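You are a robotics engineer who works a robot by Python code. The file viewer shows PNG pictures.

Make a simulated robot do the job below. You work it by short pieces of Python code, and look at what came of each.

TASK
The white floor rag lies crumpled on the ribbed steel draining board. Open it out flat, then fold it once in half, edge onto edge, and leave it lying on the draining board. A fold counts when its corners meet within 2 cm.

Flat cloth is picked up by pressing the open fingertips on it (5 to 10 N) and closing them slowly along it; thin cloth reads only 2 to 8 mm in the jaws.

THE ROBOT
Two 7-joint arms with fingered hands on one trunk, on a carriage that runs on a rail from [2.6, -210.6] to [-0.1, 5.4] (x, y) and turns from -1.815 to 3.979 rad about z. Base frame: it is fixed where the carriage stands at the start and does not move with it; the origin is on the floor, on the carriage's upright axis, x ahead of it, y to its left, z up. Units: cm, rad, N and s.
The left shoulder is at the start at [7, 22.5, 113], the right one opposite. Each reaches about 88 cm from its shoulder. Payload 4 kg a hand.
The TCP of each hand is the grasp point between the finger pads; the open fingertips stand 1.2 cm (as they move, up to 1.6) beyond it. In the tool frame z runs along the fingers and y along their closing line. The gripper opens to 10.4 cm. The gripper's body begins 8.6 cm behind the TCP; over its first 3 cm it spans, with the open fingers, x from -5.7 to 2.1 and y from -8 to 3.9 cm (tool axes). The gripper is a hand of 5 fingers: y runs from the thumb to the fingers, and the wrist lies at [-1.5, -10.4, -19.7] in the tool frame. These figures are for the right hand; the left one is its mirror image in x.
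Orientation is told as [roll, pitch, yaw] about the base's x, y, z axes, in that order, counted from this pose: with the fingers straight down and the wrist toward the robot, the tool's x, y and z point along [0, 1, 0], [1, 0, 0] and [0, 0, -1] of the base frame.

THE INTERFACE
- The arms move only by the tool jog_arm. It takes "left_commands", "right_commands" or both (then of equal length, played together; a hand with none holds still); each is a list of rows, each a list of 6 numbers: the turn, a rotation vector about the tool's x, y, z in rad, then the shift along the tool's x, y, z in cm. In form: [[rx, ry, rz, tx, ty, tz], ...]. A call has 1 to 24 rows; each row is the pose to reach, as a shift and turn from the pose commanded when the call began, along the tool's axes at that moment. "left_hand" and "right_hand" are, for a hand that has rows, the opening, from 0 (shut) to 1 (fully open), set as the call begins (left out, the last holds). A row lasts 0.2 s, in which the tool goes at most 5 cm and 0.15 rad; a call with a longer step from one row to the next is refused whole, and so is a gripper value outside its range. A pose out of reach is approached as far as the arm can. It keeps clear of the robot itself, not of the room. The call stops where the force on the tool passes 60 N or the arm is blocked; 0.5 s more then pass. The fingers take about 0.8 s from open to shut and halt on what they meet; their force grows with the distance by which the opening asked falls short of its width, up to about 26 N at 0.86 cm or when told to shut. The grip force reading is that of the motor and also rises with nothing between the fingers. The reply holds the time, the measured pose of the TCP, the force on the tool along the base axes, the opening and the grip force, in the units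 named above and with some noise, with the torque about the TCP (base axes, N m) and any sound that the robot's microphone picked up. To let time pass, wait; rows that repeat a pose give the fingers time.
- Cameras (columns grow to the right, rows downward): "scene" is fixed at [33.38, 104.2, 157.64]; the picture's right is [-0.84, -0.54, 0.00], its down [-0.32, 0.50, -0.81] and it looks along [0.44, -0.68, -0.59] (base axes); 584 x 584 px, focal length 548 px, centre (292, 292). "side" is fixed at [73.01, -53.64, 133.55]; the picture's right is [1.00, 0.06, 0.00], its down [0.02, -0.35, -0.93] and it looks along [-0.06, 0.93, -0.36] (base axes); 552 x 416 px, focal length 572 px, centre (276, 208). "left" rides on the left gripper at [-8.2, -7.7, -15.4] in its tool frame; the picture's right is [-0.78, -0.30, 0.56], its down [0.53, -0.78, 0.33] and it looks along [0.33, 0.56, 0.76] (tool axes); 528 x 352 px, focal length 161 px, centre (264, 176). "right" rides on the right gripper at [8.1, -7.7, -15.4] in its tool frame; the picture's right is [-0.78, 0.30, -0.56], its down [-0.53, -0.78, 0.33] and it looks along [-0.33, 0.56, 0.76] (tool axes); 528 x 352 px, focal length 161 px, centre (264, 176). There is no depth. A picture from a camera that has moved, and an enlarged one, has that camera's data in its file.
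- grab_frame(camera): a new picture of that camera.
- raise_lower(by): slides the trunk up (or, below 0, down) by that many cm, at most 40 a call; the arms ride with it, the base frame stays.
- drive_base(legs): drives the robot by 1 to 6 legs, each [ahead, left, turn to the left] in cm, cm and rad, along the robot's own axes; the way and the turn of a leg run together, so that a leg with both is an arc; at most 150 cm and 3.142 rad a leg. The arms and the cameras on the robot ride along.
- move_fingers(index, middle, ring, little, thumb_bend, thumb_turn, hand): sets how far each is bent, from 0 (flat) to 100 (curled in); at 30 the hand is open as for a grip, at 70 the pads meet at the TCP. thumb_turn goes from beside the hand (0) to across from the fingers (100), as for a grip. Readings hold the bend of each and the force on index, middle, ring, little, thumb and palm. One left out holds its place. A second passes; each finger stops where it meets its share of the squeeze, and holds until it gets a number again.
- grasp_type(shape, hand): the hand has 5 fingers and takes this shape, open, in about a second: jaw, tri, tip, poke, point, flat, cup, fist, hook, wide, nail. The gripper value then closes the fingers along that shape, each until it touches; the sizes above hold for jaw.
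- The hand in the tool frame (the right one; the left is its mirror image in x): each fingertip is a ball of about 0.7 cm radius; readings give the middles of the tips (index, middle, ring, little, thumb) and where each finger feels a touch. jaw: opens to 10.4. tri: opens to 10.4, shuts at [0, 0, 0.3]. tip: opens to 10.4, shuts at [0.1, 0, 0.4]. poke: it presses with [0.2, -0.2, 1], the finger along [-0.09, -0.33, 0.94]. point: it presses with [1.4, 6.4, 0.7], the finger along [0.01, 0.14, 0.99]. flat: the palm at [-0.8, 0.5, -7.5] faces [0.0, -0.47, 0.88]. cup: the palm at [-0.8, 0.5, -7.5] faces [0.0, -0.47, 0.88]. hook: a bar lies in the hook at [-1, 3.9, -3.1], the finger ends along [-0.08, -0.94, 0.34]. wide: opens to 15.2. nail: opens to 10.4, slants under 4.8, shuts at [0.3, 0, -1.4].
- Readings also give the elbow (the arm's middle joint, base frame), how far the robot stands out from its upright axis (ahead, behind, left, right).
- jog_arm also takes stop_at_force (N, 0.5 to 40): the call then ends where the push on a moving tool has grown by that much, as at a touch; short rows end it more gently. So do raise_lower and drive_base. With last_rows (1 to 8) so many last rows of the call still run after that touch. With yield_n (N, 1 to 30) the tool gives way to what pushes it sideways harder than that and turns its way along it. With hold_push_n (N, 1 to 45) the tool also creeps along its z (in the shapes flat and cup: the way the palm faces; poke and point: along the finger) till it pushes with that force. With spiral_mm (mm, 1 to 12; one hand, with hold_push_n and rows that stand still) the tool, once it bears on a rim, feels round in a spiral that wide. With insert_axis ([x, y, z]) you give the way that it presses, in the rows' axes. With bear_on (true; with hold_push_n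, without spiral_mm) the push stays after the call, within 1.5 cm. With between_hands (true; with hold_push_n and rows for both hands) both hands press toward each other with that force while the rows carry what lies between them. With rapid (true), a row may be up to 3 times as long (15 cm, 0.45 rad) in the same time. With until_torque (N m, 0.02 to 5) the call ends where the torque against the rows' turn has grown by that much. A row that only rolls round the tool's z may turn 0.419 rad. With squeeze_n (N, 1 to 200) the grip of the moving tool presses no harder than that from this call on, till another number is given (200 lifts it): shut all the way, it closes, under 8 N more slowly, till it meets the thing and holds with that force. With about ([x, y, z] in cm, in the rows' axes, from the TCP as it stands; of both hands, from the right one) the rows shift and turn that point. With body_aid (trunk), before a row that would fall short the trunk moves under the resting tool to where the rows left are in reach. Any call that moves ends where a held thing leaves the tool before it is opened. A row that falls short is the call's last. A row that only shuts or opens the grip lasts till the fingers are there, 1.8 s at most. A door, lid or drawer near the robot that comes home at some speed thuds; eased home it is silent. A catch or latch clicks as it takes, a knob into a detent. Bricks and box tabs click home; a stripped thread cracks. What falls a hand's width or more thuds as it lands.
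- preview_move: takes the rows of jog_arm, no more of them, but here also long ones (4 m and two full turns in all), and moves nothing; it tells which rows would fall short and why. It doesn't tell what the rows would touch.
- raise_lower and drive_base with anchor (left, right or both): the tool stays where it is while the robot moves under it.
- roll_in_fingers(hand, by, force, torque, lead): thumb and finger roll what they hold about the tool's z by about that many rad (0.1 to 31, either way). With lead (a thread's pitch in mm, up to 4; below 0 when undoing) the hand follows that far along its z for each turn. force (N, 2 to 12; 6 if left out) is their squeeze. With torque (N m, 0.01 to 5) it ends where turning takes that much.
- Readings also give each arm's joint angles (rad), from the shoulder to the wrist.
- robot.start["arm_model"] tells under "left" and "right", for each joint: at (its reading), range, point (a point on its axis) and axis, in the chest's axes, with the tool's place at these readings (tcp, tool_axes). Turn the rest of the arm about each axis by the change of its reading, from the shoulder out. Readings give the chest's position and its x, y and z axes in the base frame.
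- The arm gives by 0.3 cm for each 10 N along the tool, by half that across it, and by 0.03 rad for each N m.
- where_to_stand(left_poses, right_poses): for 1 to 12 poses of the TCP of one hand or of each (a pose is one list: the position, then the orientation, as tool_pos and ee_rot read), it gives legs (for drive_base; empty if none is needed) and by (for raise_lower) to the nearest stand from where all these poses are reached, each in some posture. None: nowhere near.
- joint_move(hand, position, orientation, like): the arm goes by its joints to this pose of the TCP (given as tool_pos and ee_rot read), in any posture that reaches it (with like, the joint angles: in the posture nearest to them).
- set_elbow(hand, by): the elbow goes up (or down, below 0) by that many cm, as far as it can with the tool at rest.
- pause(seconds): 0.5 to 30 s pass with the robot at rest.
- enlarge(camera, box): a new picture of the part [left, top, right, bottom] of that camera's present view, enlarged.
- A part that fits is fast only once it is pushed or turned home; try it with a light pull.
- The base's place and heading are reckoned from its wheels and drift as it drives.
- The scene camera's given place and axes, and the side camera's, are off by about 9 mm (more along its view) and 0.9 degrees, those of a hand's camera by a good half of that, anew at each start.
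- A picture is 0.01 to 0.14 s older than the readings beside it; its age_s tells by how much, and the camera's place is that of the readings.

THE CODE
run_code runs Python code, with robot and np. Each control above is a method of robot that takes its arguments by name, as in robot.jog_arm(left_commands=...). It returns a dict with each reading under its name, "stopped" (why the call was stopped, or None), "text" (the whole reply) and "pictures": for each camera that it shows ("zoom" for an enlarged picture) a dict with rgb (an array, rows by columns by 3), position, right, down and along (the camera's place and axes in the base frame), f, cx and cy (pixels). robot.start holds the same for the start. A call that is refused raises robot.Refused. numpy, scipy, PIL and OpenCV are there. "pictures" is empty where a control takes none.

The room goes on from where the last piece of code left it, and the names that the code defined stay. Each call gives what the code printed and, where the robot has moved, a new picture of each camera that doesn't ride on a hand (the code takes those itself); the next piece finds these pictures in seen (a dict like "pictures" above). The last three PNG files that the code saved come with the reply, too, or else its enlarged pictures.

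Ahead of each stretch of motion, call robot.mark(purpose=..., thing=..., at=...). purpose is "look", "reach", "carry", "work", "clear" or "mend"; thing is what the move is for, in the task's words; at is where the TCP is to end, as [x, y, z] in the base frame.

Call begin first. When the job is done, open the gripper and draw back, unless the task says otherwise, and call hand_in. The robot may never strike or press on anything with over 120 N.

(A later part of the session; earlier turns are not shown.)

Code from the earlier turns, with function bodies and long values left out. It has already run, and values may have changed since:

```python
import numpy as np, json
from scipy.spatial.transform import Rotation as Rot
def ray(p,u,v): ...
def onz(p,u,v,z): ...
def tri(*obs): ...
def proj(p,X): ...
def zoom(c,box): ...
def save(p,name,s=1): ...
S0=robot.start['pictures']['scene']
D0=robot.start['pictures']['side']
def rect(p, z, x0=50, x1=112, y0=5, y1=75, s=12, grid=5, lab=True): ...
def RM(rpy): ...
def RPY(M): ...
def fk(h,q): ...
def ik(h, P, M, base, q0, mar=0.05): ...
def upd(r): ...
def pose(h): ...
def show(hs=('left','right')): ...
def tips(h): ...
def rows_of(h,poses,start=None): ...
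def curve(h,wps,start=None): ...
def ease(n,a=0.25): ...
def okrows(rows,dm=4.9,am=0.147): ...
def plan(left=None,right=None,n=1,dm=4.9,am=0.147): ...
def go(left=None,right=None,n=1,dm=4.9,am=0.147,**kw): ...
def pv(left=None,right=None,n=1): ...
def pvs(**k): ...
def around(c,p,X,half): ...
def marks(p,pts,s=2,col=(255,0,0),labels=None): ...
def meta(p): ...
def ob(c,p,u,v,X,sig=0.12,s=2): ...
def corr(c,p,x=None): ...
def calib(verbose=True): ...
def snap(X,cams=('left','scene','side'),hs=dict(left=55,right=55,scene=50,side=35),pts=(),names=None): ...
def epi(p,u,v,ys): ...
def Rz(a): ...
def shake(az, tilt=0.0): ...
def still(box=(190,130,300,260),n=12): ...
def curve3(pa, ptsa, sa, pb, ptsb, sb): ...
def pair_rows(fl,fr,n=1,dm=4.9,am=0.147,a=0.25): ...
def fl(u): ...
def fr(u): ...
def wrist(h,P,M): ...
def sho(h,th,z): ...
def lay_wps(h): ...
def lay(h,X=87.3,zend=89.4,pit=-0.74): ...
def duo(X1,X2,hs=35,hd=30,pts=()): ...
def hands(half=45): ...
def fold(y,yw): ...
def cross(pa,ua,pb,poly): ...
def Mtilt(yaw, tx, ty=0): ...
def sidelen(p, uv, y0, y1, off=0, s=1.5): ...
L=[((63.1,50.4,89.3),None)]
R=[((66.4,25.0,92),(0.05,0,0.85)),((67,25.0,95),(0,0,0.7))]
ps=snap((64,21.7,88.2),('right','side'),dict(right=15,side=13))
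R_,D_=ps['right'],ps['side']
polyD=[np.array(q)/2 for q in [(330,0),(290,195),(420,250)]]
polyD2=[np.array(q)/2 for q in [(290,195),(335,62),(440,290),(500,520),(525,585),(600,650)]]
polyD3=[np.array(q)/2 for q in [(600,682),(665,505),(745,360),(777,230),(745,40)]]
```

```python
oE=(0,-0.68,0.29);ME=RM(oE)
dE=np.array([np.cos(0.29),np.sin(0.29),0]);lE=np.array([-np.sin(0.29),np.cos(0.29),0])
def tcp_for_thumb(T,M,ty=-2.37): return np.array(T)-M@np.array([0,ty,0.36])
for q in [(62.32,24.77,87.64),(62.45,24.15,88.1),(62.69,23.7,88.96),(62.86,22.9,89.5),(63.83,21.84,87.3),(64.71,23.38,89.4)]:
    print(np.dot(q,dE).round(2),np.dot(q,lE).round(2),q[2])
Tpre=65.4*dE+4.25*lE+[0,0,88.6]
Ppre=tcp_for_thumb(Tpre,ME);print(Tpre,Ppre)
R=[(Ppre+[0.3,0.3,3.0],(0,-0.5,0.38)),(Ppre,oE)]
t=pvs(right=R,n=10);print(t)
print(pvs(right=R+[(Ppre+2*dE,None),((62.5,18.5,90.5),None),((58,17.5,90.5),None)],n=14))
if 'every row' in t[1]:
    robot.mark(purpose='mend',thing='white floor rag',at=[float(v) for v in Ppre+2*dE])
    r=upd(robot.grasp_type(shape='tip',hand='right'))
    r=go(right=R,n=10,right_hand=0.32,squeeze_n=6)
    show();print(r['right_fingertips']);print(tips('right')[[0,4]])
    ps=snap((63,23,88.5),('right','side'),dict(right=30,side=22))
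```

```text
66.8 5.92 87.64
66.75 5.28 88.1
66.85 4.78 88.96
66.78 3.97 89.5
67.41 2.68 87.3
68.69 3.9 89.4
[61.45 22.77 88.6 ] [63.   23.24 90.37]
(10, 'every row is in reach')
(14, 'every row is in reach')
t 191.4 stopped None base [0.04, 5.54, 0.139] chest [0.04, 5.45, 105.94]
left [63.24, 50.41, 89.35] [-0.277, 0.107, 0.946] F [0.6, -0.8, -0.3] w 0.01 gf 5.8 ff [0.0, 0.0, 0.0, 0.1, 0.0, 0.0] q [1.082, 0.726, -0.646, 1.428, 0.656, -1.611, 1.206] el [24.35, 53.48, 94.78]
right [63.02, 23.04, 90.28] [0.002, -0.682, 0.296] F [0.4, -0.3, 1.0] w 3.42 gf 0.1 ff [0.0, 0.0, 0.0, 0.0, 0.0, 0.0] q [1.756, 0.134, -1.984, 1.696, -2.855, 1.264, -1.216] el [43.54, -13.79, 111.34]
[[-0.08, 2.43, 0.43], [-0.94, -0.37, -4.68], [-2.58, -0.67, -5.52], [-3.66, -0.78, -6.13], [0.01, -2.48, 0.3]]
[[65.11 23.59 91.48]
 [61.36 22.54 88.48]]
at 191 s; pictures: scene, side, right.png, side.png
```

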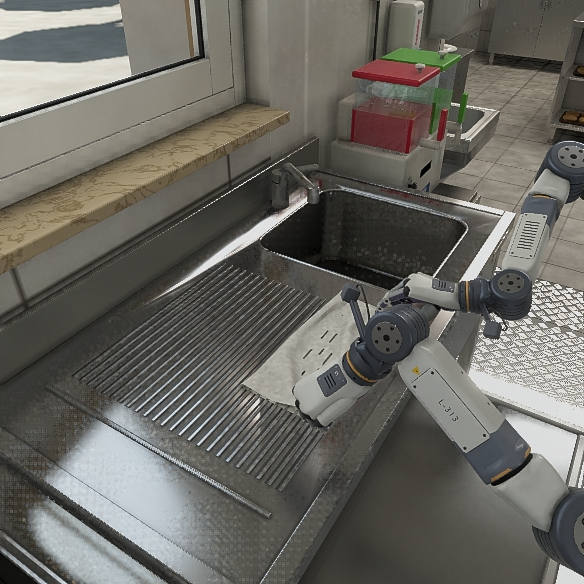

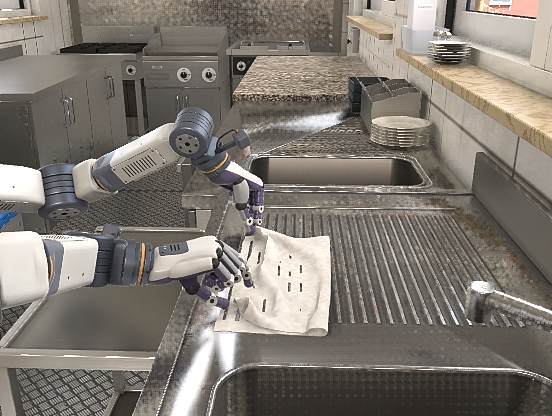

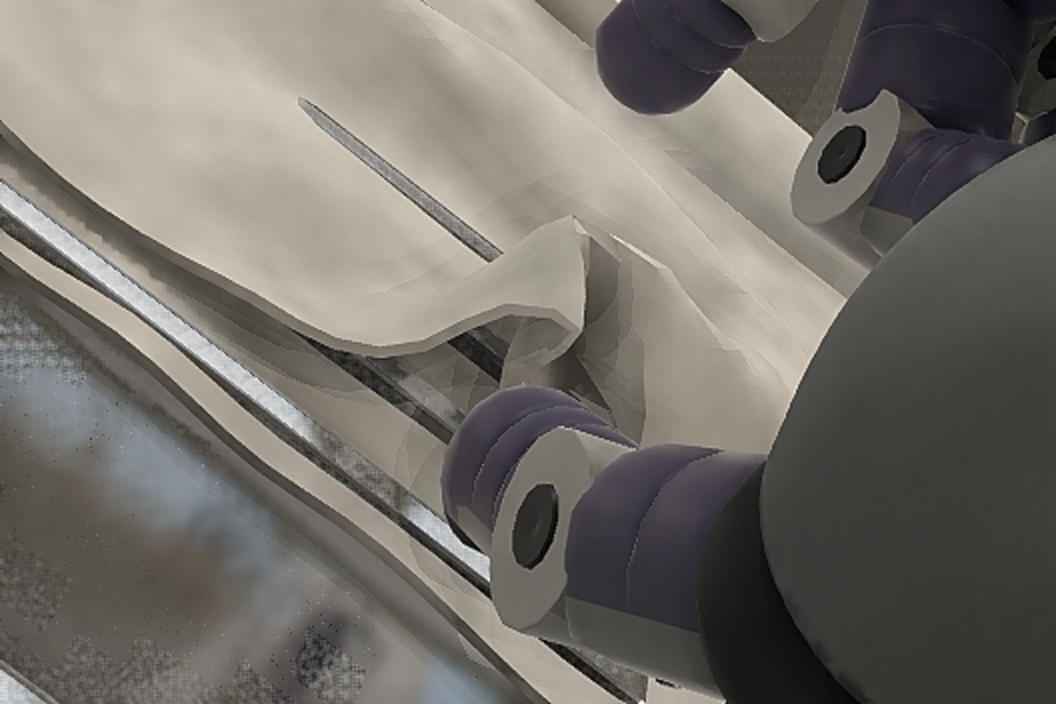

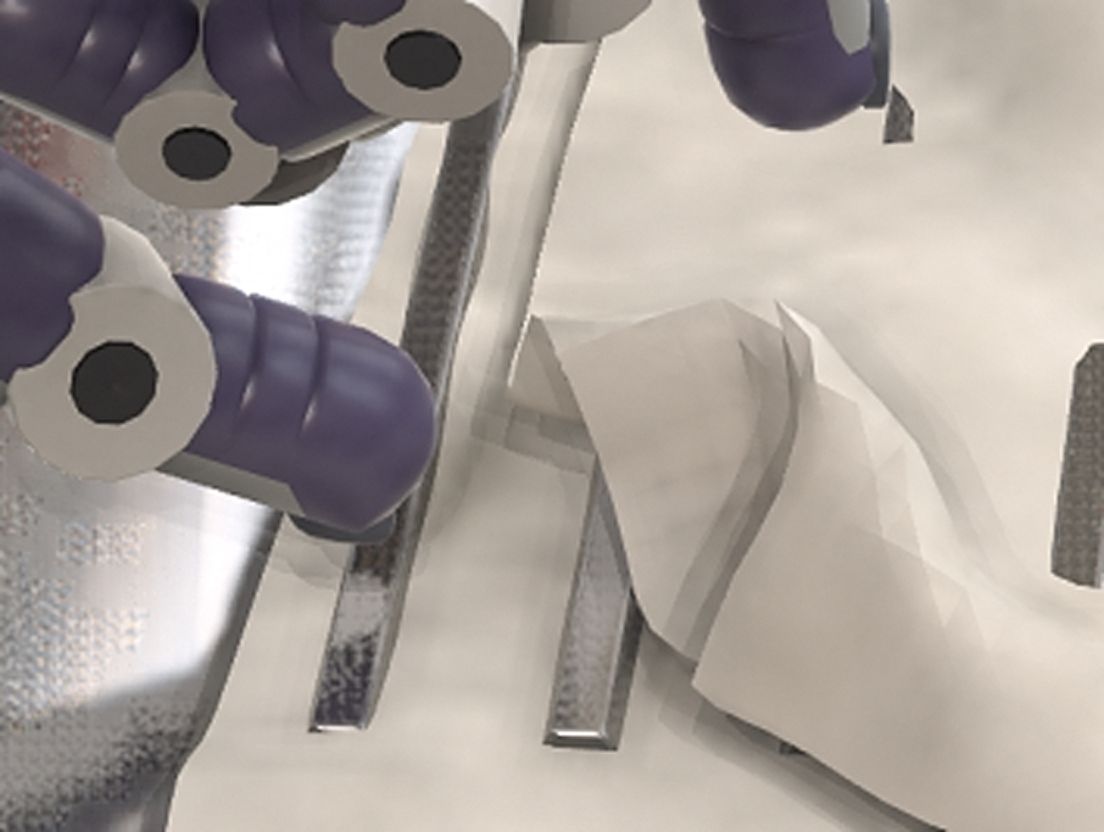

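```python
R2,D2=ps['right'],ps['side']
z=corr('right',around('right',corr('right',robot.grab_frame(camera='right')['pictures']['right']),(63,23.2,88.5),14))
save(z,'right.png',2);R3=z
print(R2['position'])
polyR=[np.array(q)/2 for q in [(40,0),(130,85),(250,135),(350,220),(378,250),(410,310),(440,340),(500,368),(560,378)]]
for q in [(300,325),(340,345),(385,352),(440,335),(505,310),(550,312),(577,330),(550,352),(525,365),(510,385)]:
    c=cross(R2,(q[0]/2,q[1]/2),R_,polyR)
    u=np.array(proj(D2,c[0]))*2
    print(q,np.round(c[0],2),round(c[1],2),np.round(c[2]*2),'s,l',np.dot(c[0],dE).round(2),np.dot(c[0],lE).round(2),'side px',np.round(u))
print('thumb',np.dot(tips('right')[4],dE),np.dot(tips('right')[4],lE))
save(marks(R2,[tips('right')[4],(62.86,22.9,89.5),(63.83,21.84,87.3),(62.32,24.77,87.64),(64.71,23.38,89.4)]),'right2.png')
save(marks(D2,[tips('right')[4],tips('right')[0]]),'side.png')
```

```text
[45.5  26.84 97.41]
(300, 325) [62.33 24.95 87.63] 0.18 [40.  0.] s,l 66.86 6.08 side px [513. 387.]
(340, 345) [62.33 24.69 87.72] 0.0 [52. 11.] s,l 66.79 5.84 side px [509. 393.]
(385, 352) [62.45 24.3  87.9 ] 0.0 [107.  63.] s,l 66.79 5.42 side px [518. 399.]
(440, 335) [62.58 23.97 88.35] 0.0 [176. 104.] s,l 66.82 5.07 side px [527. 371.]
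(505, 310) [62.75 23.61 88.92] 0.0 [263. 146.] s,l 66.88 4.68 side px [540. 332.]
(550, 312) [62.87 23.23 89.15] 0.0 [324. 198.] s,l 66.89 4.28 side px [550. 332.]
(577, 330) [63.05 22.87 89.1 ] 0.0 [373. 245.] s,l 66.95 3.88 side px [566. 361.]
(550, 352) [63.16 22.9  88.66] 0.0 [359. 230.] s,l 67.07 3.88 side px [582. 407.]
(525, 365) [63.21 22.99 88.35] 0.0 [340. 211.] s,l 67.15 3.95 side px [590. 435.]
(510, 385) [63.34 22.93 87.99] 0.0 [340. 211.] s,l 67.25 3.86 side px [606. 477.]
thumb 65.24066936632366 4.057412517490771
at 191 s; pictures: right.png, right2.png, side.png
```

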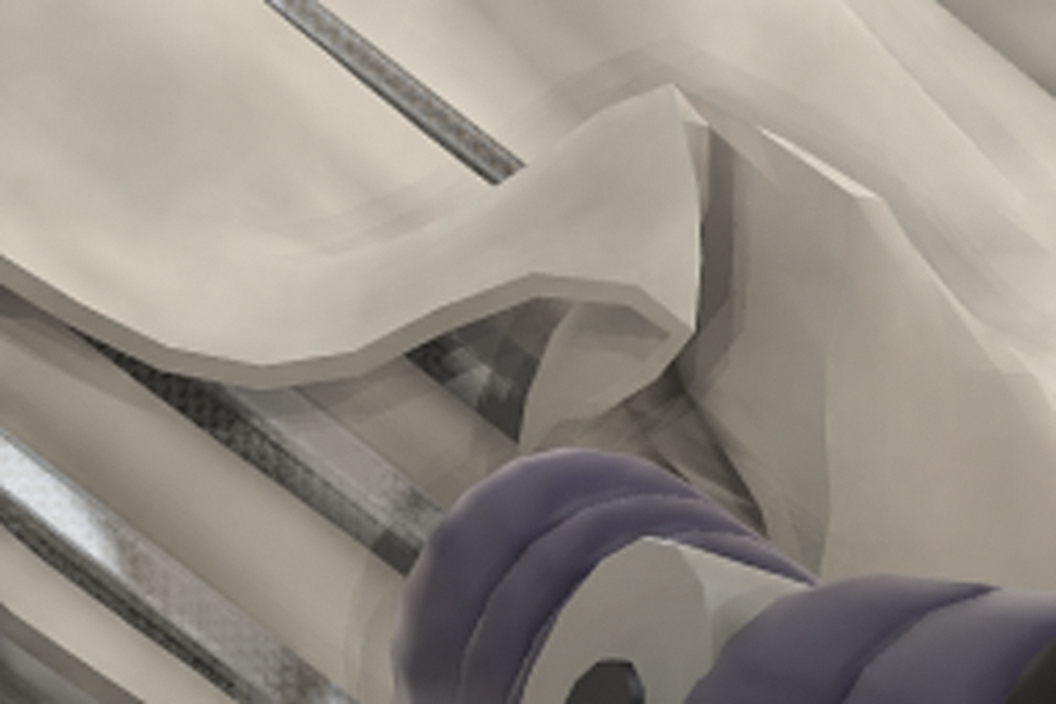

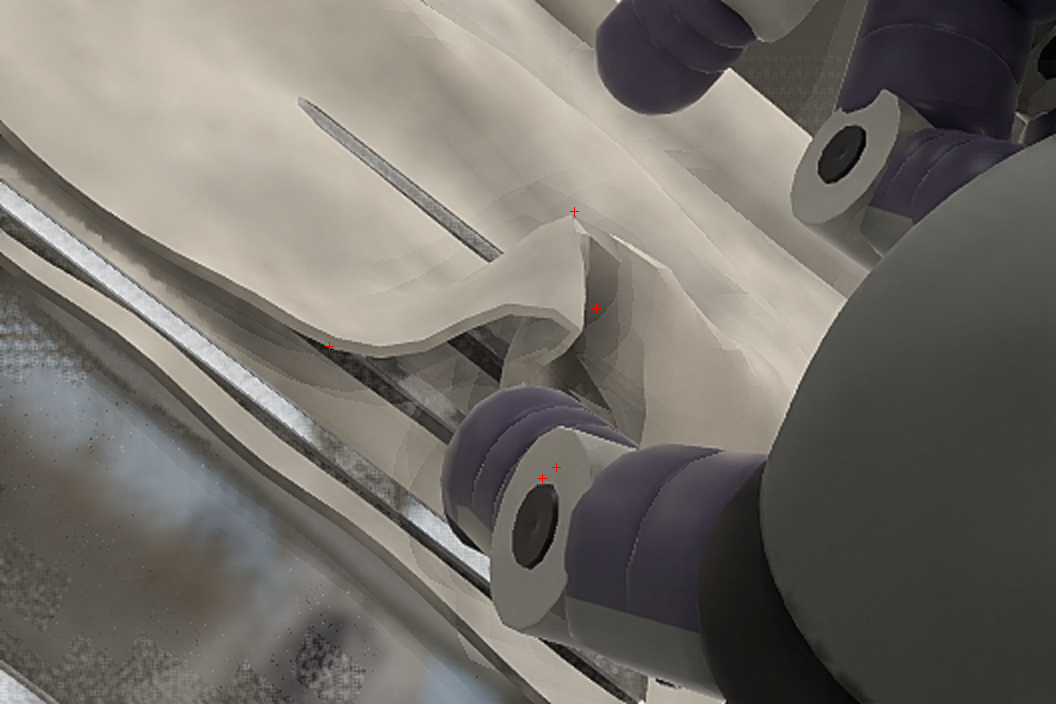

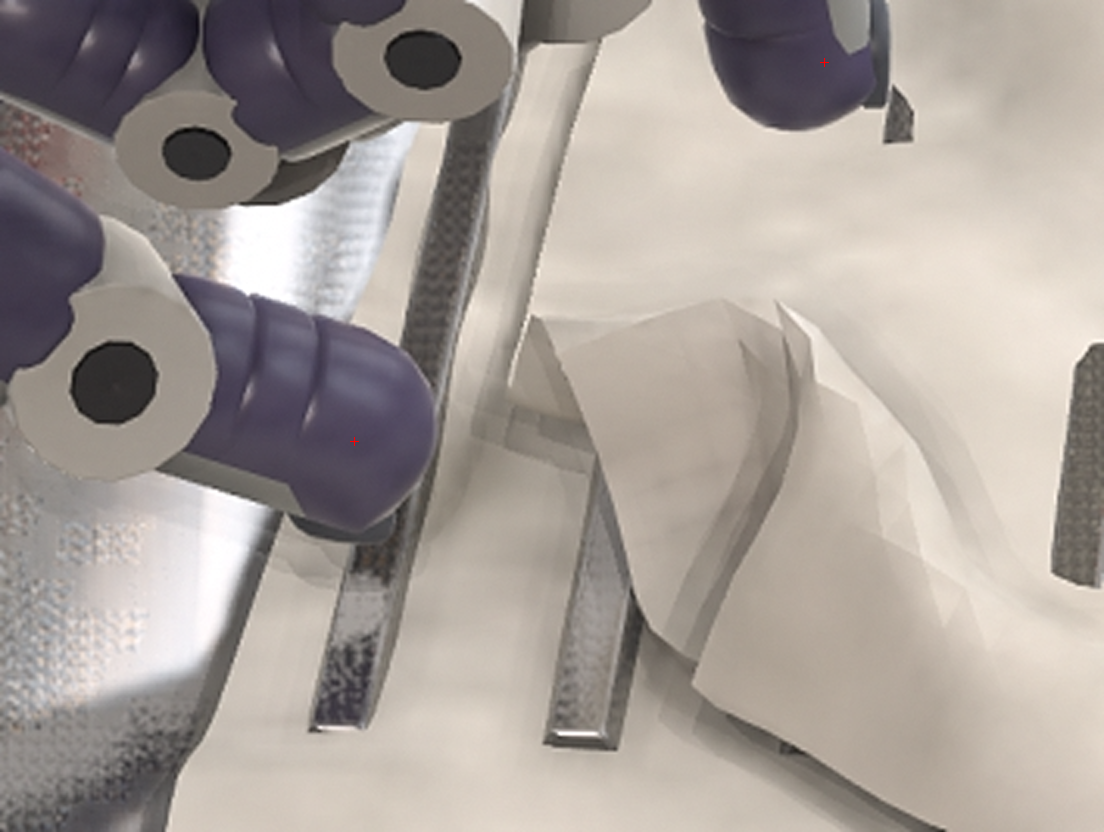

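```python
ps=snap((63.5,49.5,88.3),('left','side'),dict(left=50,side=20))
z2=corr('scene',around('scene',corr('scene',S0),(70,51,88),45));save(z2,'scene.png',2)
```

```text
at 191 s; pictures: left.png, side.png, scene.png
```

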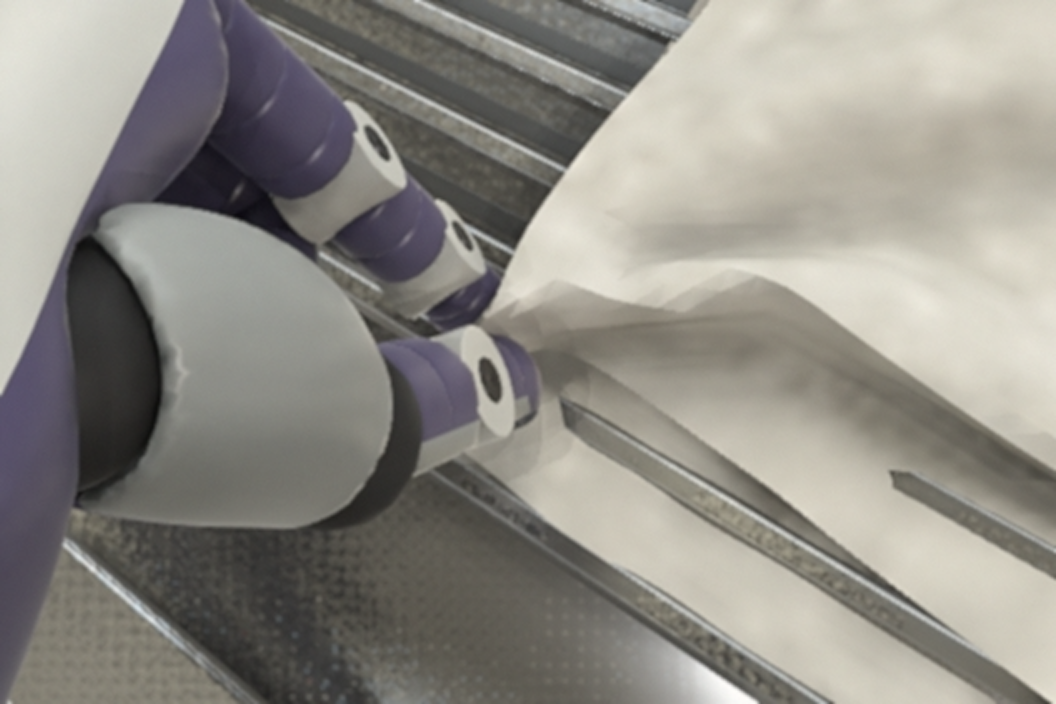

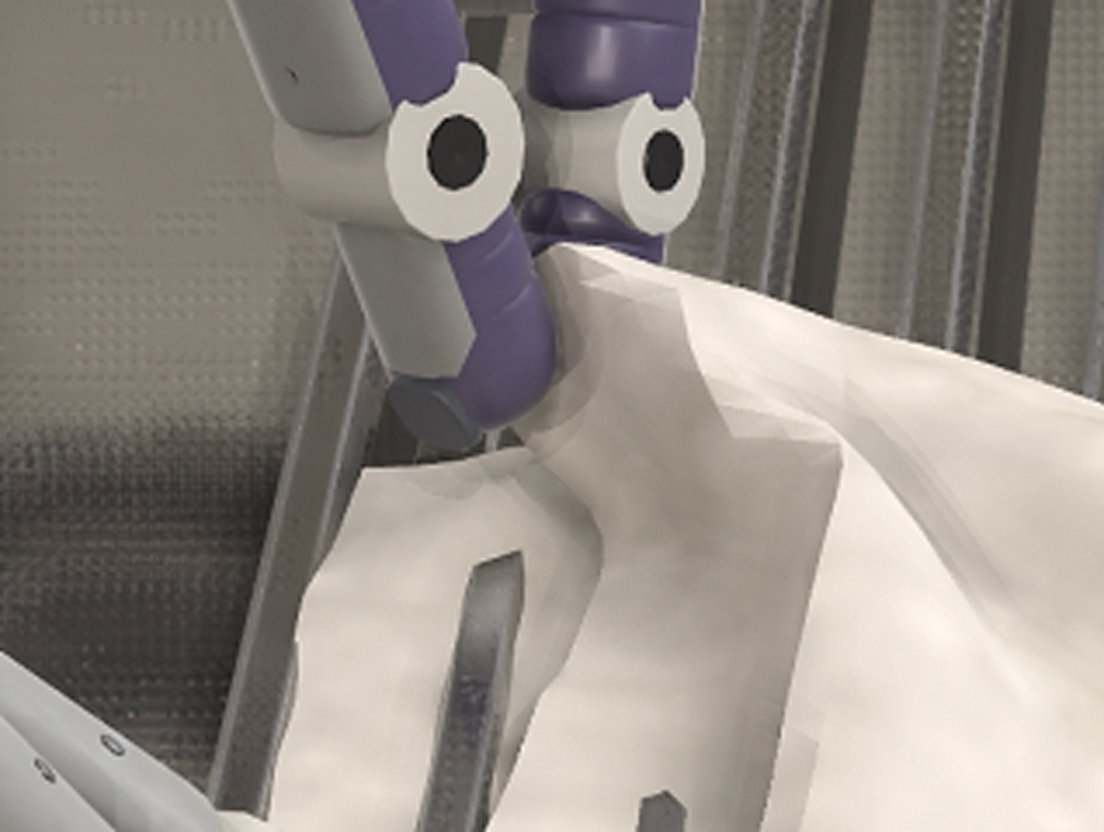

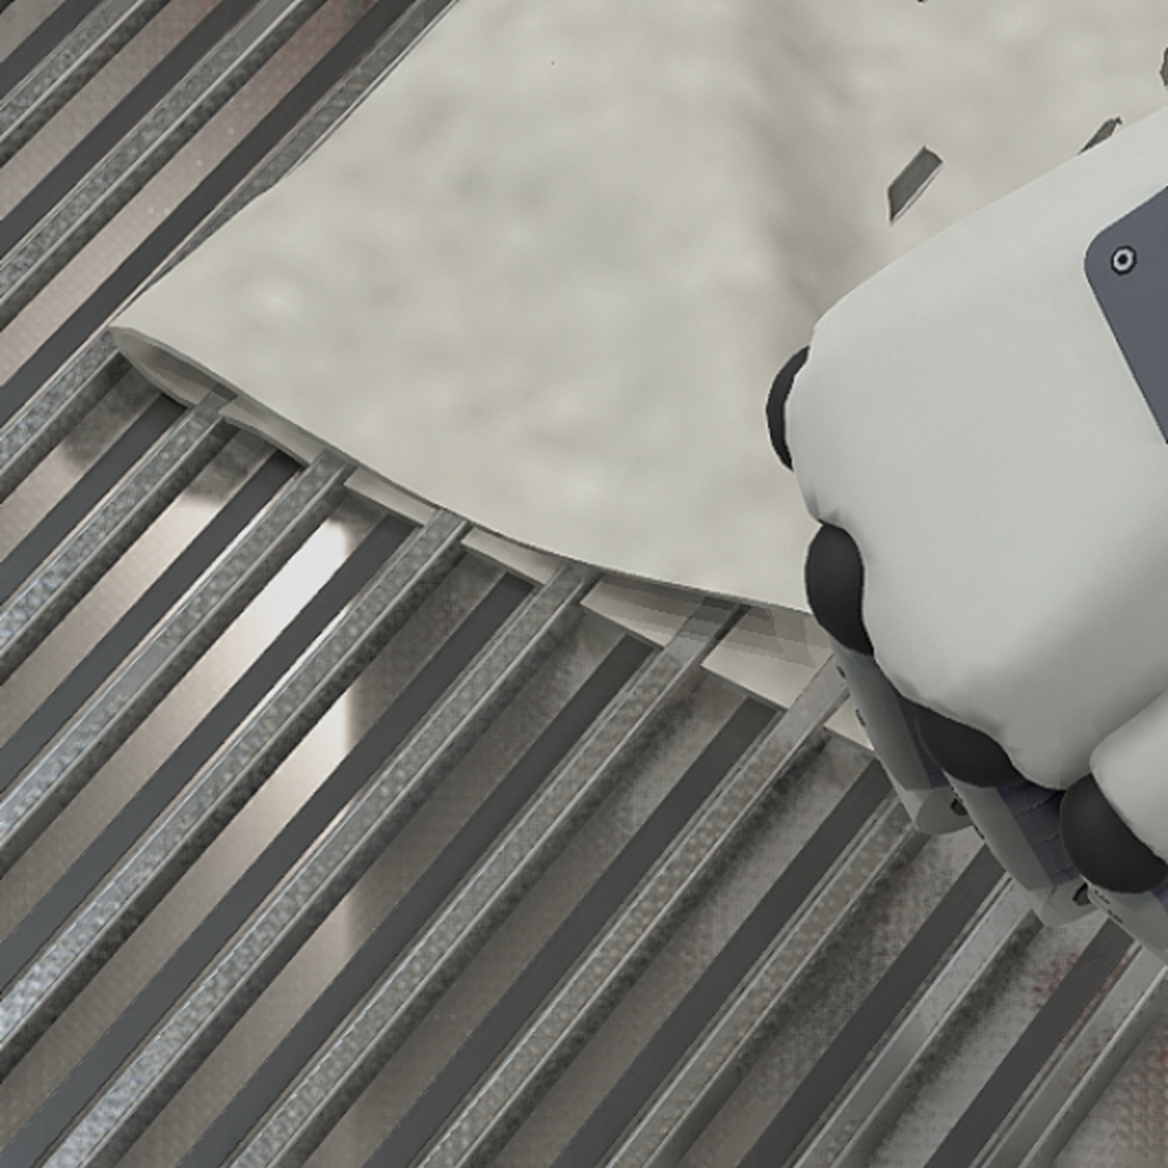

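```python
Lp,Dp=ps['left'],ps['side']
print('free L',onz(Dp,365/2,467/2,87.3))
print('nose L',onz(z2,110/2,332/2,87.9))
print('bottom side',[onz(z2,u/2,v/2,87.2) for u,v in [(345,487),(582,603),(822,727)]])
polyL=[np.array(q)/2 for q in [(520,345),(560,352),(640,398),(720,455),(830,548),(940,620)]]
for q in [(515,430),(560,472),(598,520),(600,575),(570,655),(520,740),(490,830)]:
    print(q,cross(Dp,(q[0]/2,q[1]/2),Lp,polyL))
print('top of side hem',cross(Dp,(565/2,244/2),Lp,[np.array(a)/2 for a in [(480,325),(505,280),(530,220),(600,130)]]))
for q in [(660,262),(800,312),(950,355),(1100,405)]:
    print(q,cross(Dp,(q[0]/2,q[1]/2),Lp,[np.array(a)/2 for a in [(480,325),(505,280),(530,220),(600,130),(700,10)]]))
print('ridge',tri((Dp,838/2,440/2),(Lp,742/2,270/2)))
print(tips('left')[[0,4]])
z=corr('side',around('side',corr('side',D0),(69,34,88),62));save(z,'side.png',2.4)
save(rect(z,87.6,56,82,12,56,s=24),'rect.png')
```

```text
free L [61.57 50.96 87.3 ]
nose L [78.02 50.47 87.9 ]
bottom side [array([74.15, 50.54, 87.2 ]), array([70.38, 50.55, 87.2 ]), array([66.65, 50.66, 87.2 ])]
(515, 430) (array([63.52, 45.59, 90.05]), 0.0, array([364.23, 231.08]))
(560, 472) (array([63.77, 47.37, 88.87]), 0.0, array([320., 199.]))
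(598, 520) (array([63.9 , 49.28, 87.54]), 0.04, array([279.49, 175.91]))
(600, 575) (array([63.93, 49.43, 86.92]), 0.01, array([280., 176.]))
(570, 655) (array([63.87, 47.05, 87.17]), 0.0, array([335.38, 209.96]))
(520, 740) (array([63.59, 44.97, 87.26]), 0.0, array([386.79, 250.15]))
(490, 830) (array([63.42, 43.8 , 86.91]), 0.0, array([417.82, 275.85]))
top of side hem (array([63.6 , 49.95, 90.07]), 0.0, array([243.85, 155.58]))
(660, 262) (array([64.47, 50.1 , 89.84]), 0.01, array([255.38, 133.08]))
(800, 312) (array([65.77, 50.42, 89.23]), 0.0, array([271.28, 101.92]))
(950, 355) (array([67.18, 50.42, 88.82]), 0.0, array([293.72,  73.08]))
(1100, 405) (array([68.6 , 50.41, 88.35]), 0.0, array([315.38,  46.54]))
ridge (array([66.34, 46.89, 89.45]), [0.02, 0.02])
[[63.83 50.6  88.86]
 [62.9  49.66 89.04]]
at 191 s; pictures: side.png, rect.png
```

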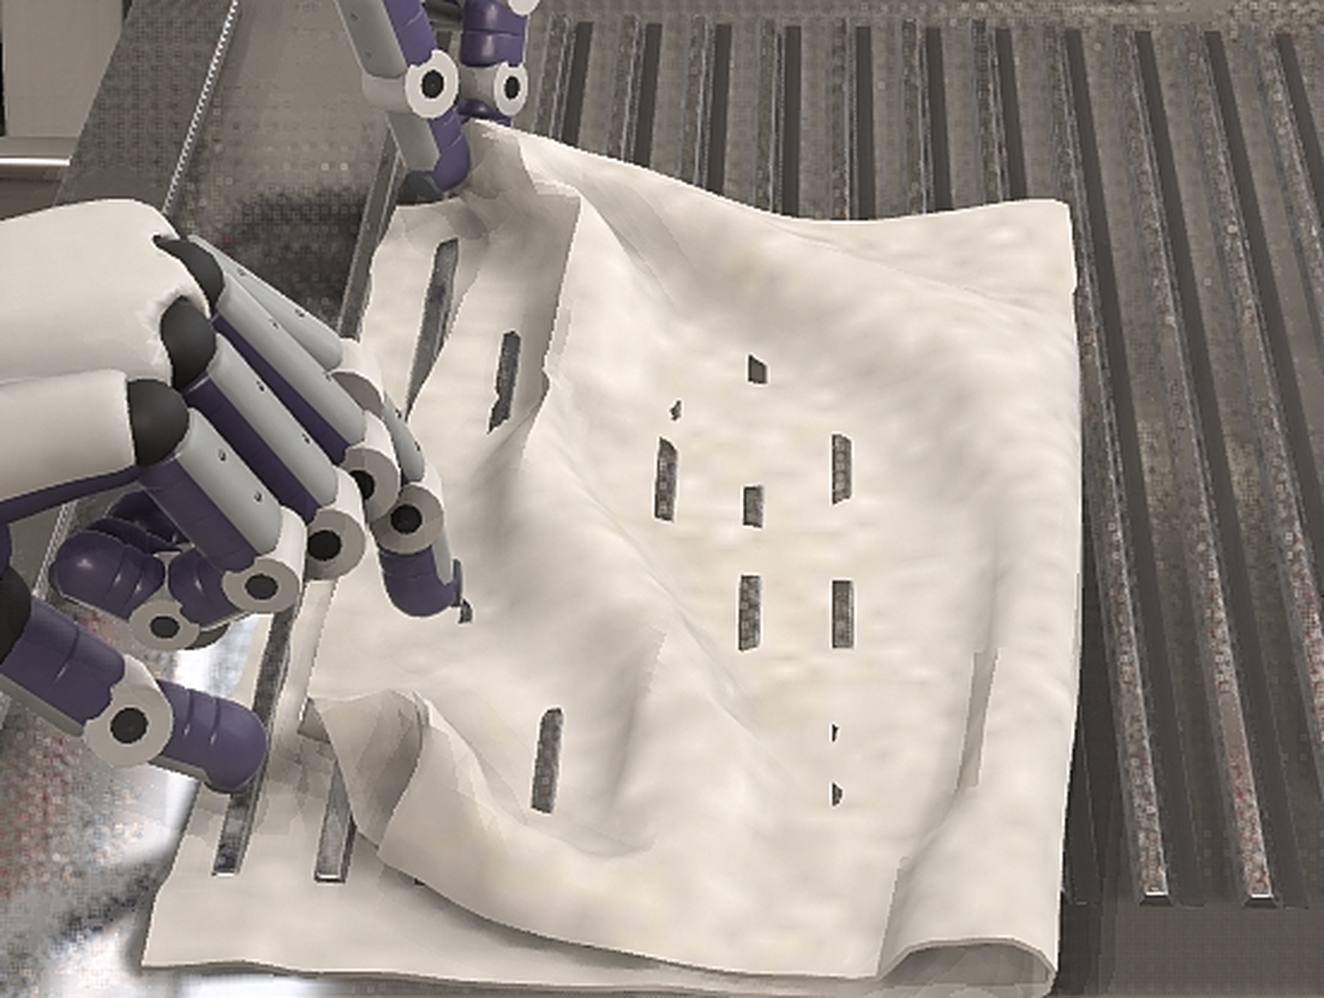

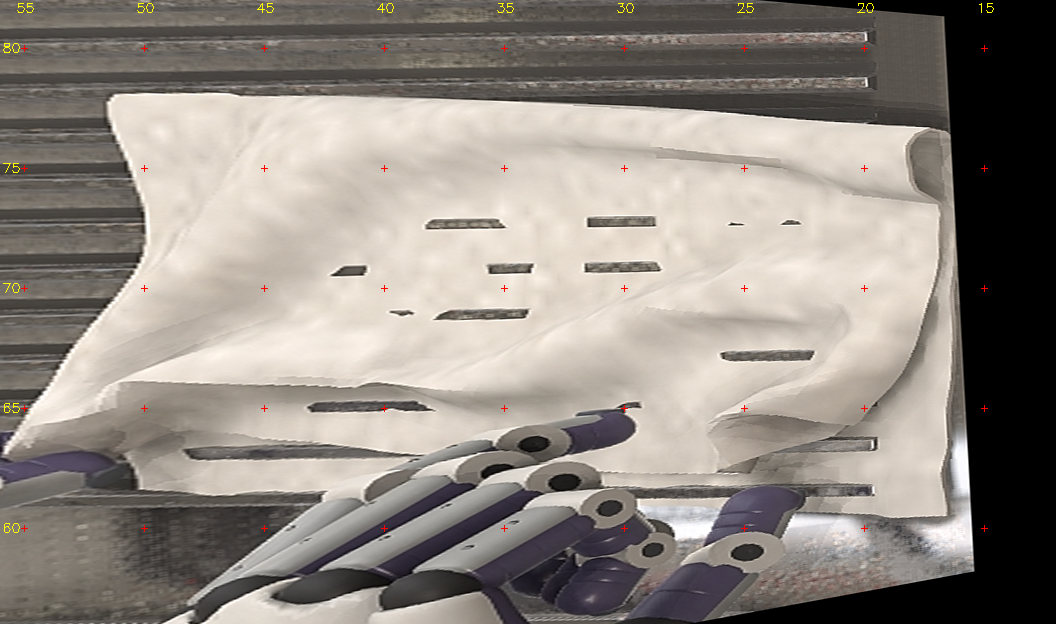

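```python
Mg=RM((-0.35,0.003,1.353));Pg=np.array([65.94,50.46,88.87])
tipg=np.array([65.1,50.6,88.12]);sg=np.array([66.25,50.7,89.6])-tipg;fg=np.array([66.6,49.9,87.4])-tipg
sg/=np.linalg.norm(sg);fg-=sg*np.dot(fg,sg);fg/=np.linalg.norm(fg)
A=Mg.T@np.c_[sg,-fg,np.cross(sg,-fg)]   # cloth axes in tool frame
Mflat=Rot.from_rotvec([0,0,-0.04]).as_matrix()@A.T
P0,M0=pose('left')
tip_t=Mg.T@(tipg-Pg);top_t=M0.T@(np.array([63.6,49.95,90.07])-P0)
print('tip now',P0+M0@tip_t,'top_t',top_t)
rv=Rot.from_matrix(Mflat@M0.T).as_rotvec();print(rv,np.linalg.norm(rv))
def rpy_of(M): return Rot.from_matrix(M@RM((0,0,0)).T).as_euler('xyz')
for f in (0.3,0.4,0.5,0.6):
    M=Rot.from_rotvec(rv*f).as_matrix()@M0
    P=np.array([63.3,50.75,89.55])-M@top_t
    print(f,rpy_of(M).round(2),'P',P,'tip',P+M@tip_t,'index',P+M@[-0.23,0.55,0.52],'thumb',P+M@[0.08,-0.64,0.45],pvs(left=[(P,M)],n=6))
```

```text
tip now [62.44 50.84 88.67] top_t [-0.73 -0.24 -0.52]
[-0.8   0.86 -0.22] 1.193298929043289
0.3 [-0.22  0.45  0.9 ] P [62.78 51.07 88.85] tip [61.85 51.41 88.3 ] index [63.23 51.09 88.2 ] thumb [62.31 50.45 88.72] (6, 'every row is in reach')
0.4 [-0.2   0.57  0.89] P [62.73 51.02 88.87] tip [61.76 51.34 88.38] index [63.12 50.98 88.18] thumb [62.24 50.41 88.83] (6, 'every row is in reach')
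0.5 [-0.18  0.69  0.87] P [62.68 50.98 88.9 ] tip [61.67 51.29 88.47] index [63.   50.87 88.19] thumb [62.18 50.38 88.96] (6, 'every row is in reach')
0.6 [-0.16  0.8   0.87] P [62.63 50.94 88.94] tip [61.6  51.24 88.57] index [62.89 50.77 88.22] thumb [62.12 50.36 89.09] (6, 'every row is in reach')
at 191 s; pictures: scene, side
```

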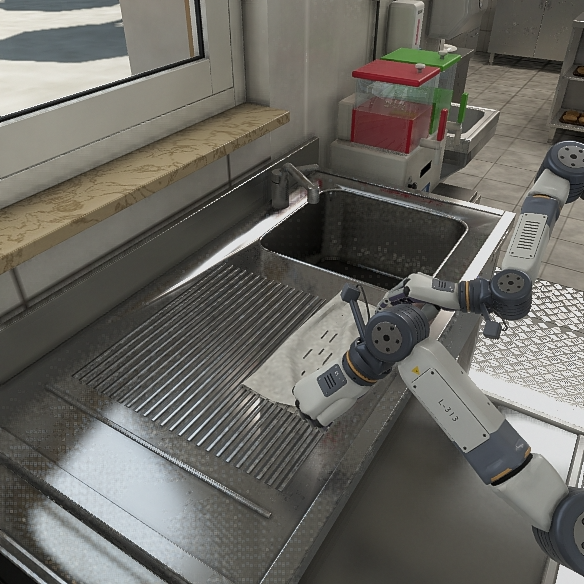

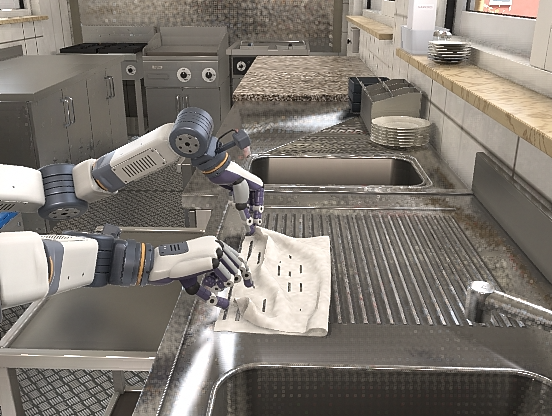

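```python
oP=(0.22,-0.42,0.45);MP=RM(oP)
fd=MP@np.array([-0.09,-0.33,0.94]);print('finger dir',fd)
ball_t=np.array([0.2,-0.2,1])-0.7*np.array([-0.09,-0.33,0.94])
def tcp_ball(B,M=MP): return np.array(B,float)-M@ball_t
R=[((62.8,22.3,91.6),(0.08,-0.6,0.34)),(tcp_ball((63.6,20.2,91.3)),oP)]
t=pvs(right=R,n=6);print(t)
print(pvs(right=R+[(tcp_ball((63.7,20.5,88.7)),None),(tcp_ball((63.95,22.6,88.2)),None),(tcp_ball((60.5,18.8,88)),None)],n=14))
if 'every row' in t[1]:
    robot.mark(purpose='mend',thing='white floor rag',at=[float(v) for v in tcp_ball((63.95,22.6,88.1))])
    r=go(right=R,n=6)
    r=upd(robot.grasp_type(shape='poke',hand='right'))
    show(['right']);print(r['right_fingertips']);print(tips('right'))
    ps=snap((64,21.8,88.5),('right','side'),dict(right=30,side=24))
```

```text
finger dir [ 0.02  0.14 -0.99]
(6, 'every row is in reach')
(14, 'every row is in reach')
t 195.3 stopped None base [0.04, 5.54, 0.139] chest [0.03, 5.45, 105.94]
right [63.54, 19.99, 91.53] [0.217, -0.422, 0.446] F [-0.5, -0.6, -0.1] w 0.02 gf 0.0 ff [0.0, 0.0, 0.1, 0.1, 0.0, 0.0] q [1.838, 0.38, -1.951, 1.7, -2.524, 0.703, -1.45] el [42.61, -22.5, 113.65]
[[0.08, 0.5, 0.43], [-0.98, -0.31, -4.41], [-2.49, -0.71, -4.93], [-3.7, -0.78, -5.6], [1.31, 0.23, -3.83]]
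[[64.03 20.41 91.37]
 [62.59 17.42 95.14]
 [62.88 15.8  95.14]
 [63.25 14.51 95.47]
 [62.05 19.78 95.29]]
at 195 s; pictures: scene, side, right.png, side.png
```

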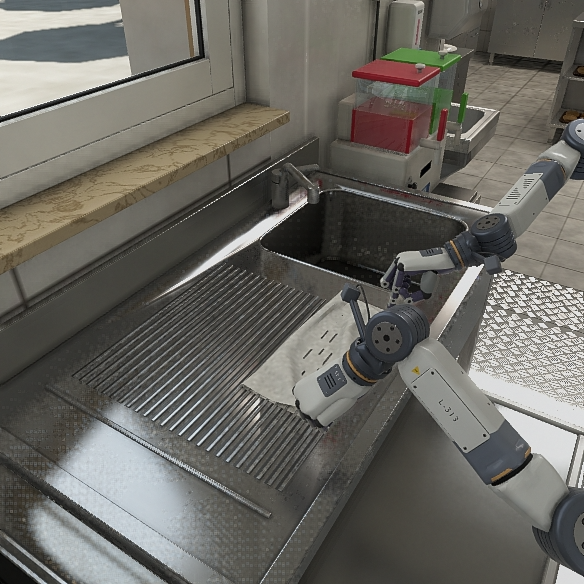

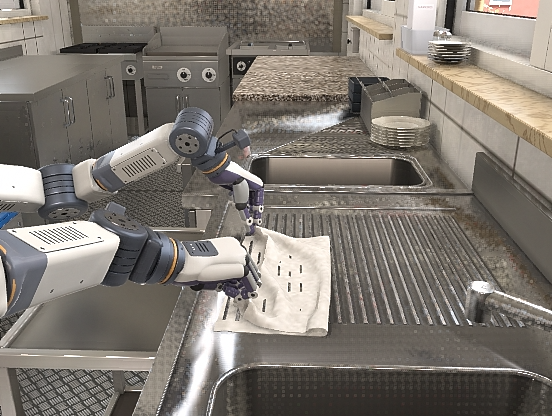

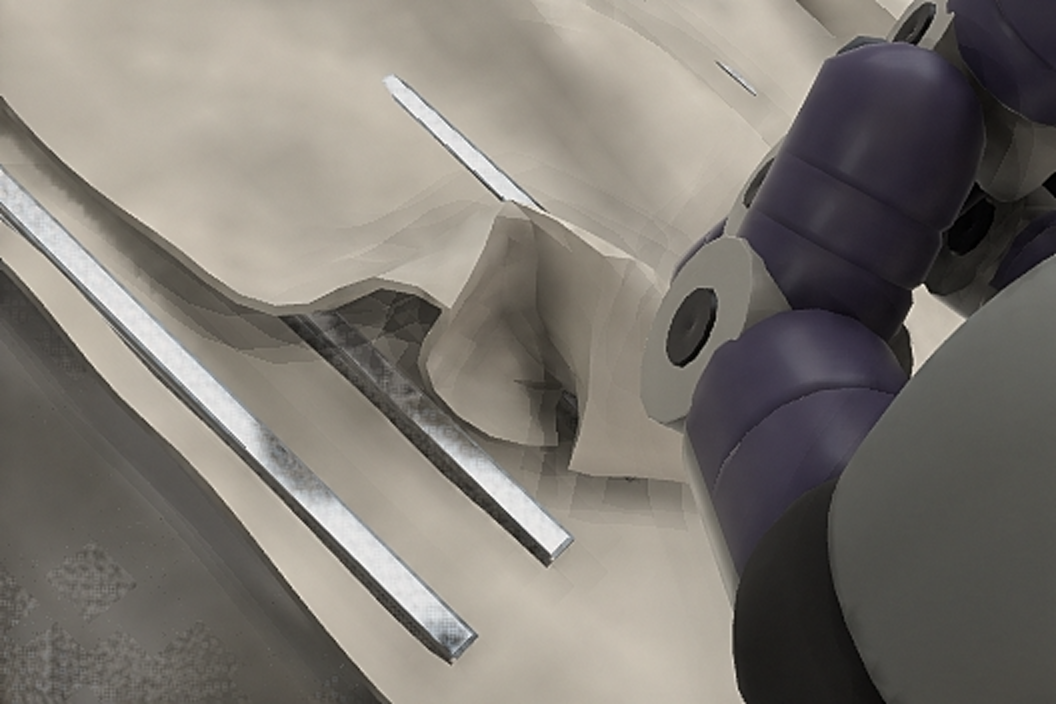

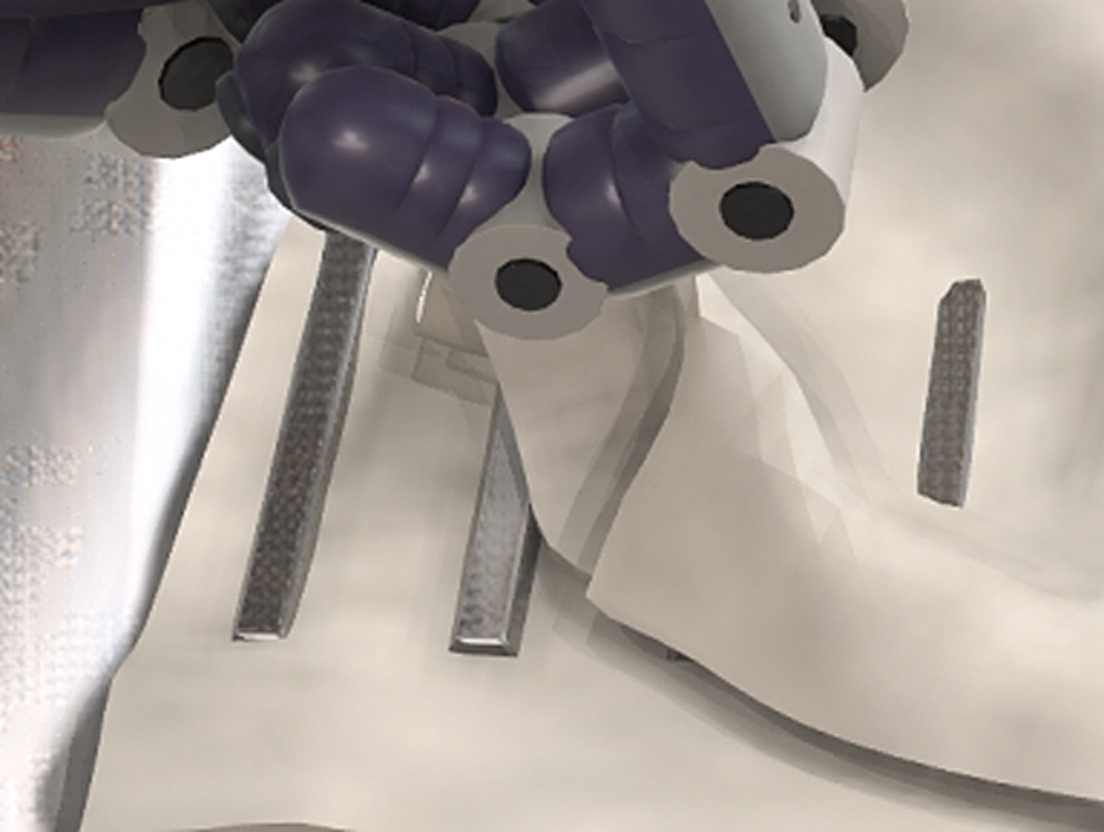

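```python
ball_t=np.array([0.08,0.5,0.43])
def tcp_ball(B,M=MP): return np.array(B,float)-M@ball_t
r=go(right=[(tcp_ball((64.0,21.9,89.6)),oP),(tcp_ball((64.1,22.5,88.45)),oP)],n=5)
show(['right']);print(tips('right')[0])
r=upd(robot.jog_arm(right_commands=[[0]*6]*4,hold_push_n=2.5))
show(['right']);print(tips('right')[0],r.get('right_mean force'))
ps=snap((64,21.8,88.3),('right','side'),dict(right=30,side=24))
```

```text
t 196.7 stopped None base [0.04, 5.54, 0.139] chest [0.04, 5.45, 105.94]
right [63.41, 22.08, 88.67] [0.214, -0.42, 0.456] F [0.7, -0.1, -0.3] w 0.02 gf 0.1 ff [0.1, 0.1, 0.1, 0.0, 0.1, 0.0] q [1.761, 0.323, -1.943, 1.642, -2.597, 0.707, -1.421] el [43.41, -20.28, 111.39]
[63.48 22.4  88.5 ]
t 198.0 stopped None base [0.04, 5.54, 0.139] chest [0.03, 5.46, 105.94]
right [63.48, 22.21, 88.17] [0.215, -0.42, 0.456] F [0.0, 0.9, 0.0] w 0.02 gf 0.1 ff [0.1, 0.0, 0.0, 0.0, 0.0, 0.0] q [1.751, 0.323, -1.943, 1.641, -2.609, 0.707, -1.415] el [43.55, -20.49, 111.12]
[63.55 22.53 88.  ] [0.11, -0.03, 0.09]
at 198 s; pictures: scene, side, right.png, side.png
```

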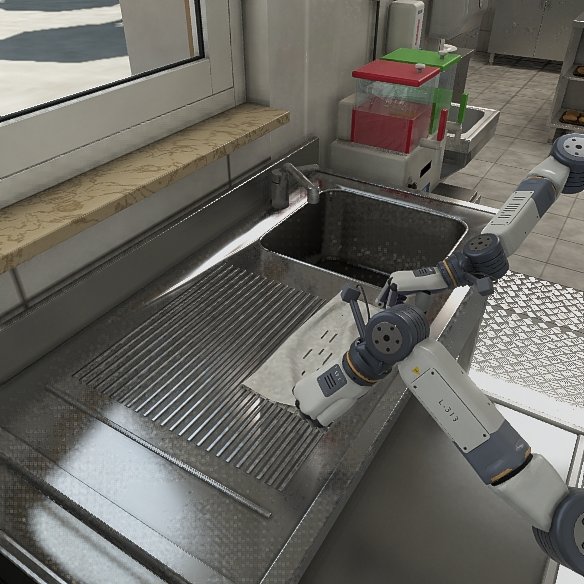

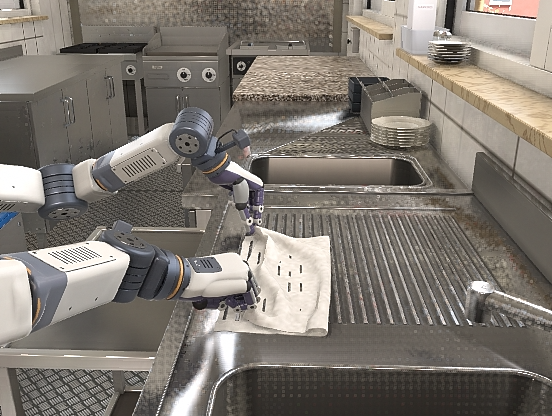

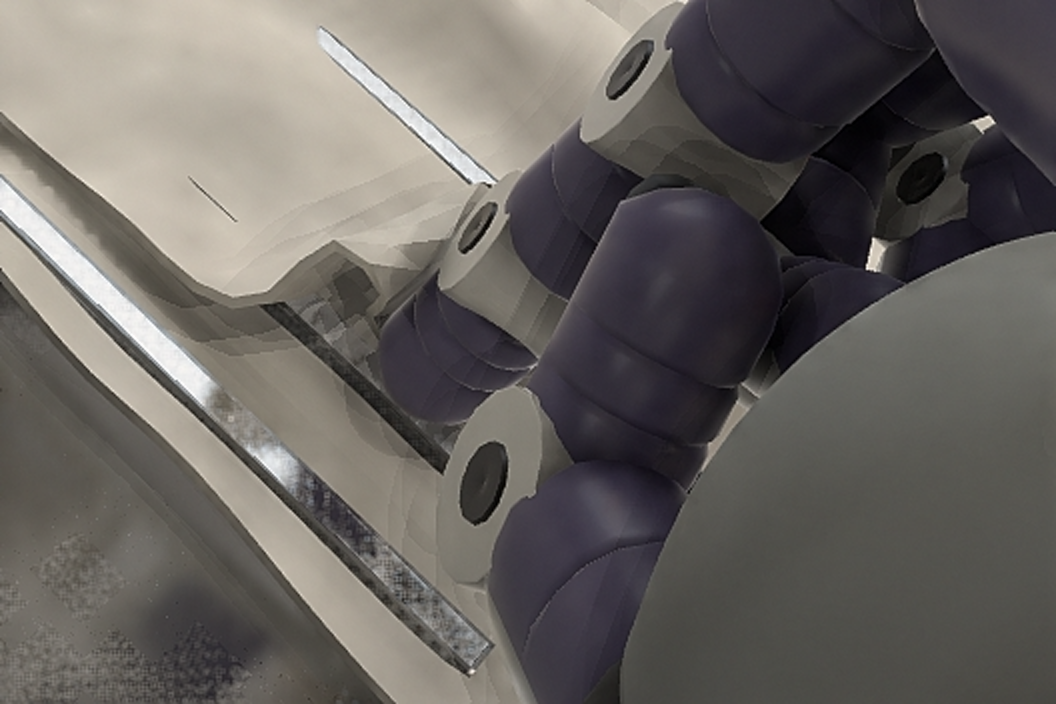

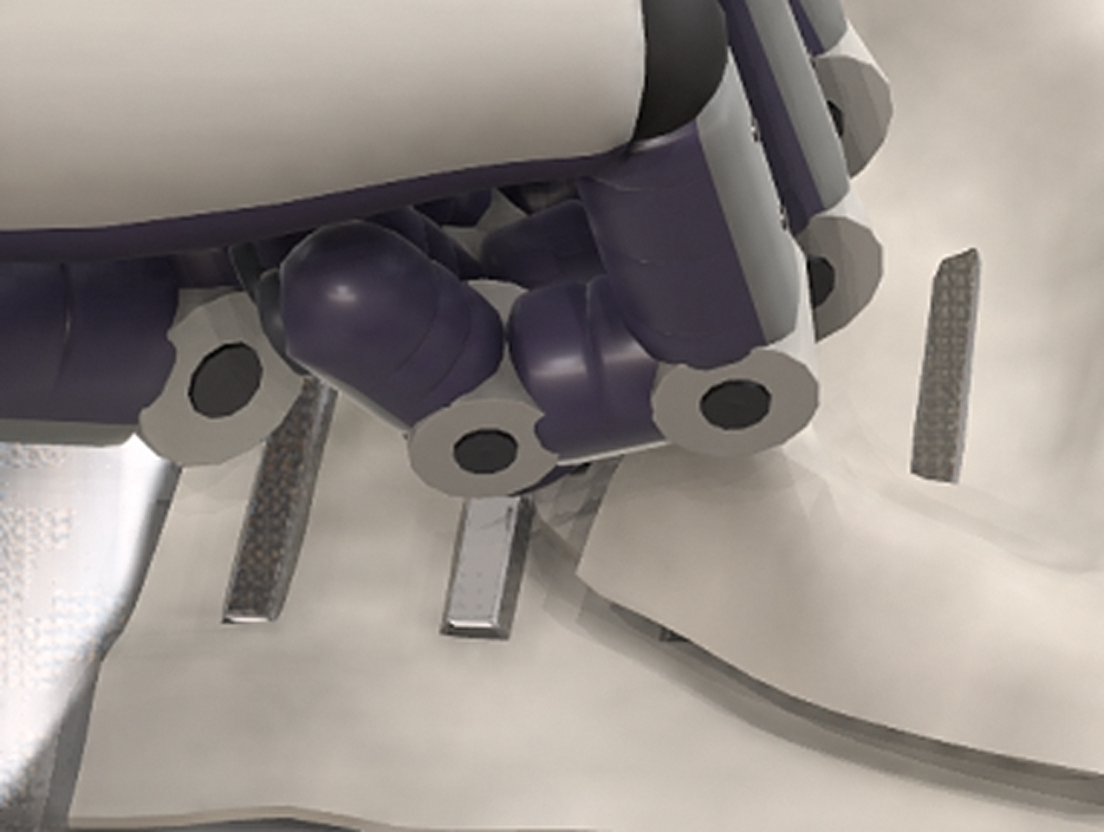

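```python
print(r['right_fingertips'][0])
ball_t=np.array(r['right_fingertips'][0])
def tcp_ball(B,M=MP): return np.array(B,float)-M@ball_t
r=go(right=[(tcp_ball((63.65,22.0,88.65)),oP),(tcp_ball((64.15,21.95,88.8)),oP),(tcp_ball((64.2,22.45,88.2)),oP)],n=6)
show(['right']);print(tips('right')[0])
ps=snap((64,21.8,88.3),('right',),dict(right=24,side=24))
```

```text
[0.2, 0.12, 0.29]
t 199.5 stopped None base [0.04, 5.54, 0.139] chest [0.04, 5.46, 105.94]
right [64.08, 22.1, 88.33] [0.225, -0.419, 0.445] F [-0.3, -0.4, 0.3] w 0.02 gf 0.1 ff [0.0, 0.1, 0.1, 0.0, 0.1, 0.1] q [1.751, 0.321, -1.939, 1.62, -2.595, 0.693, -1.422] el [43.35, -20.43, 110.93]
[64.15 22.42 88.16]
at 199 s; pictures: scene, side, right.png
```

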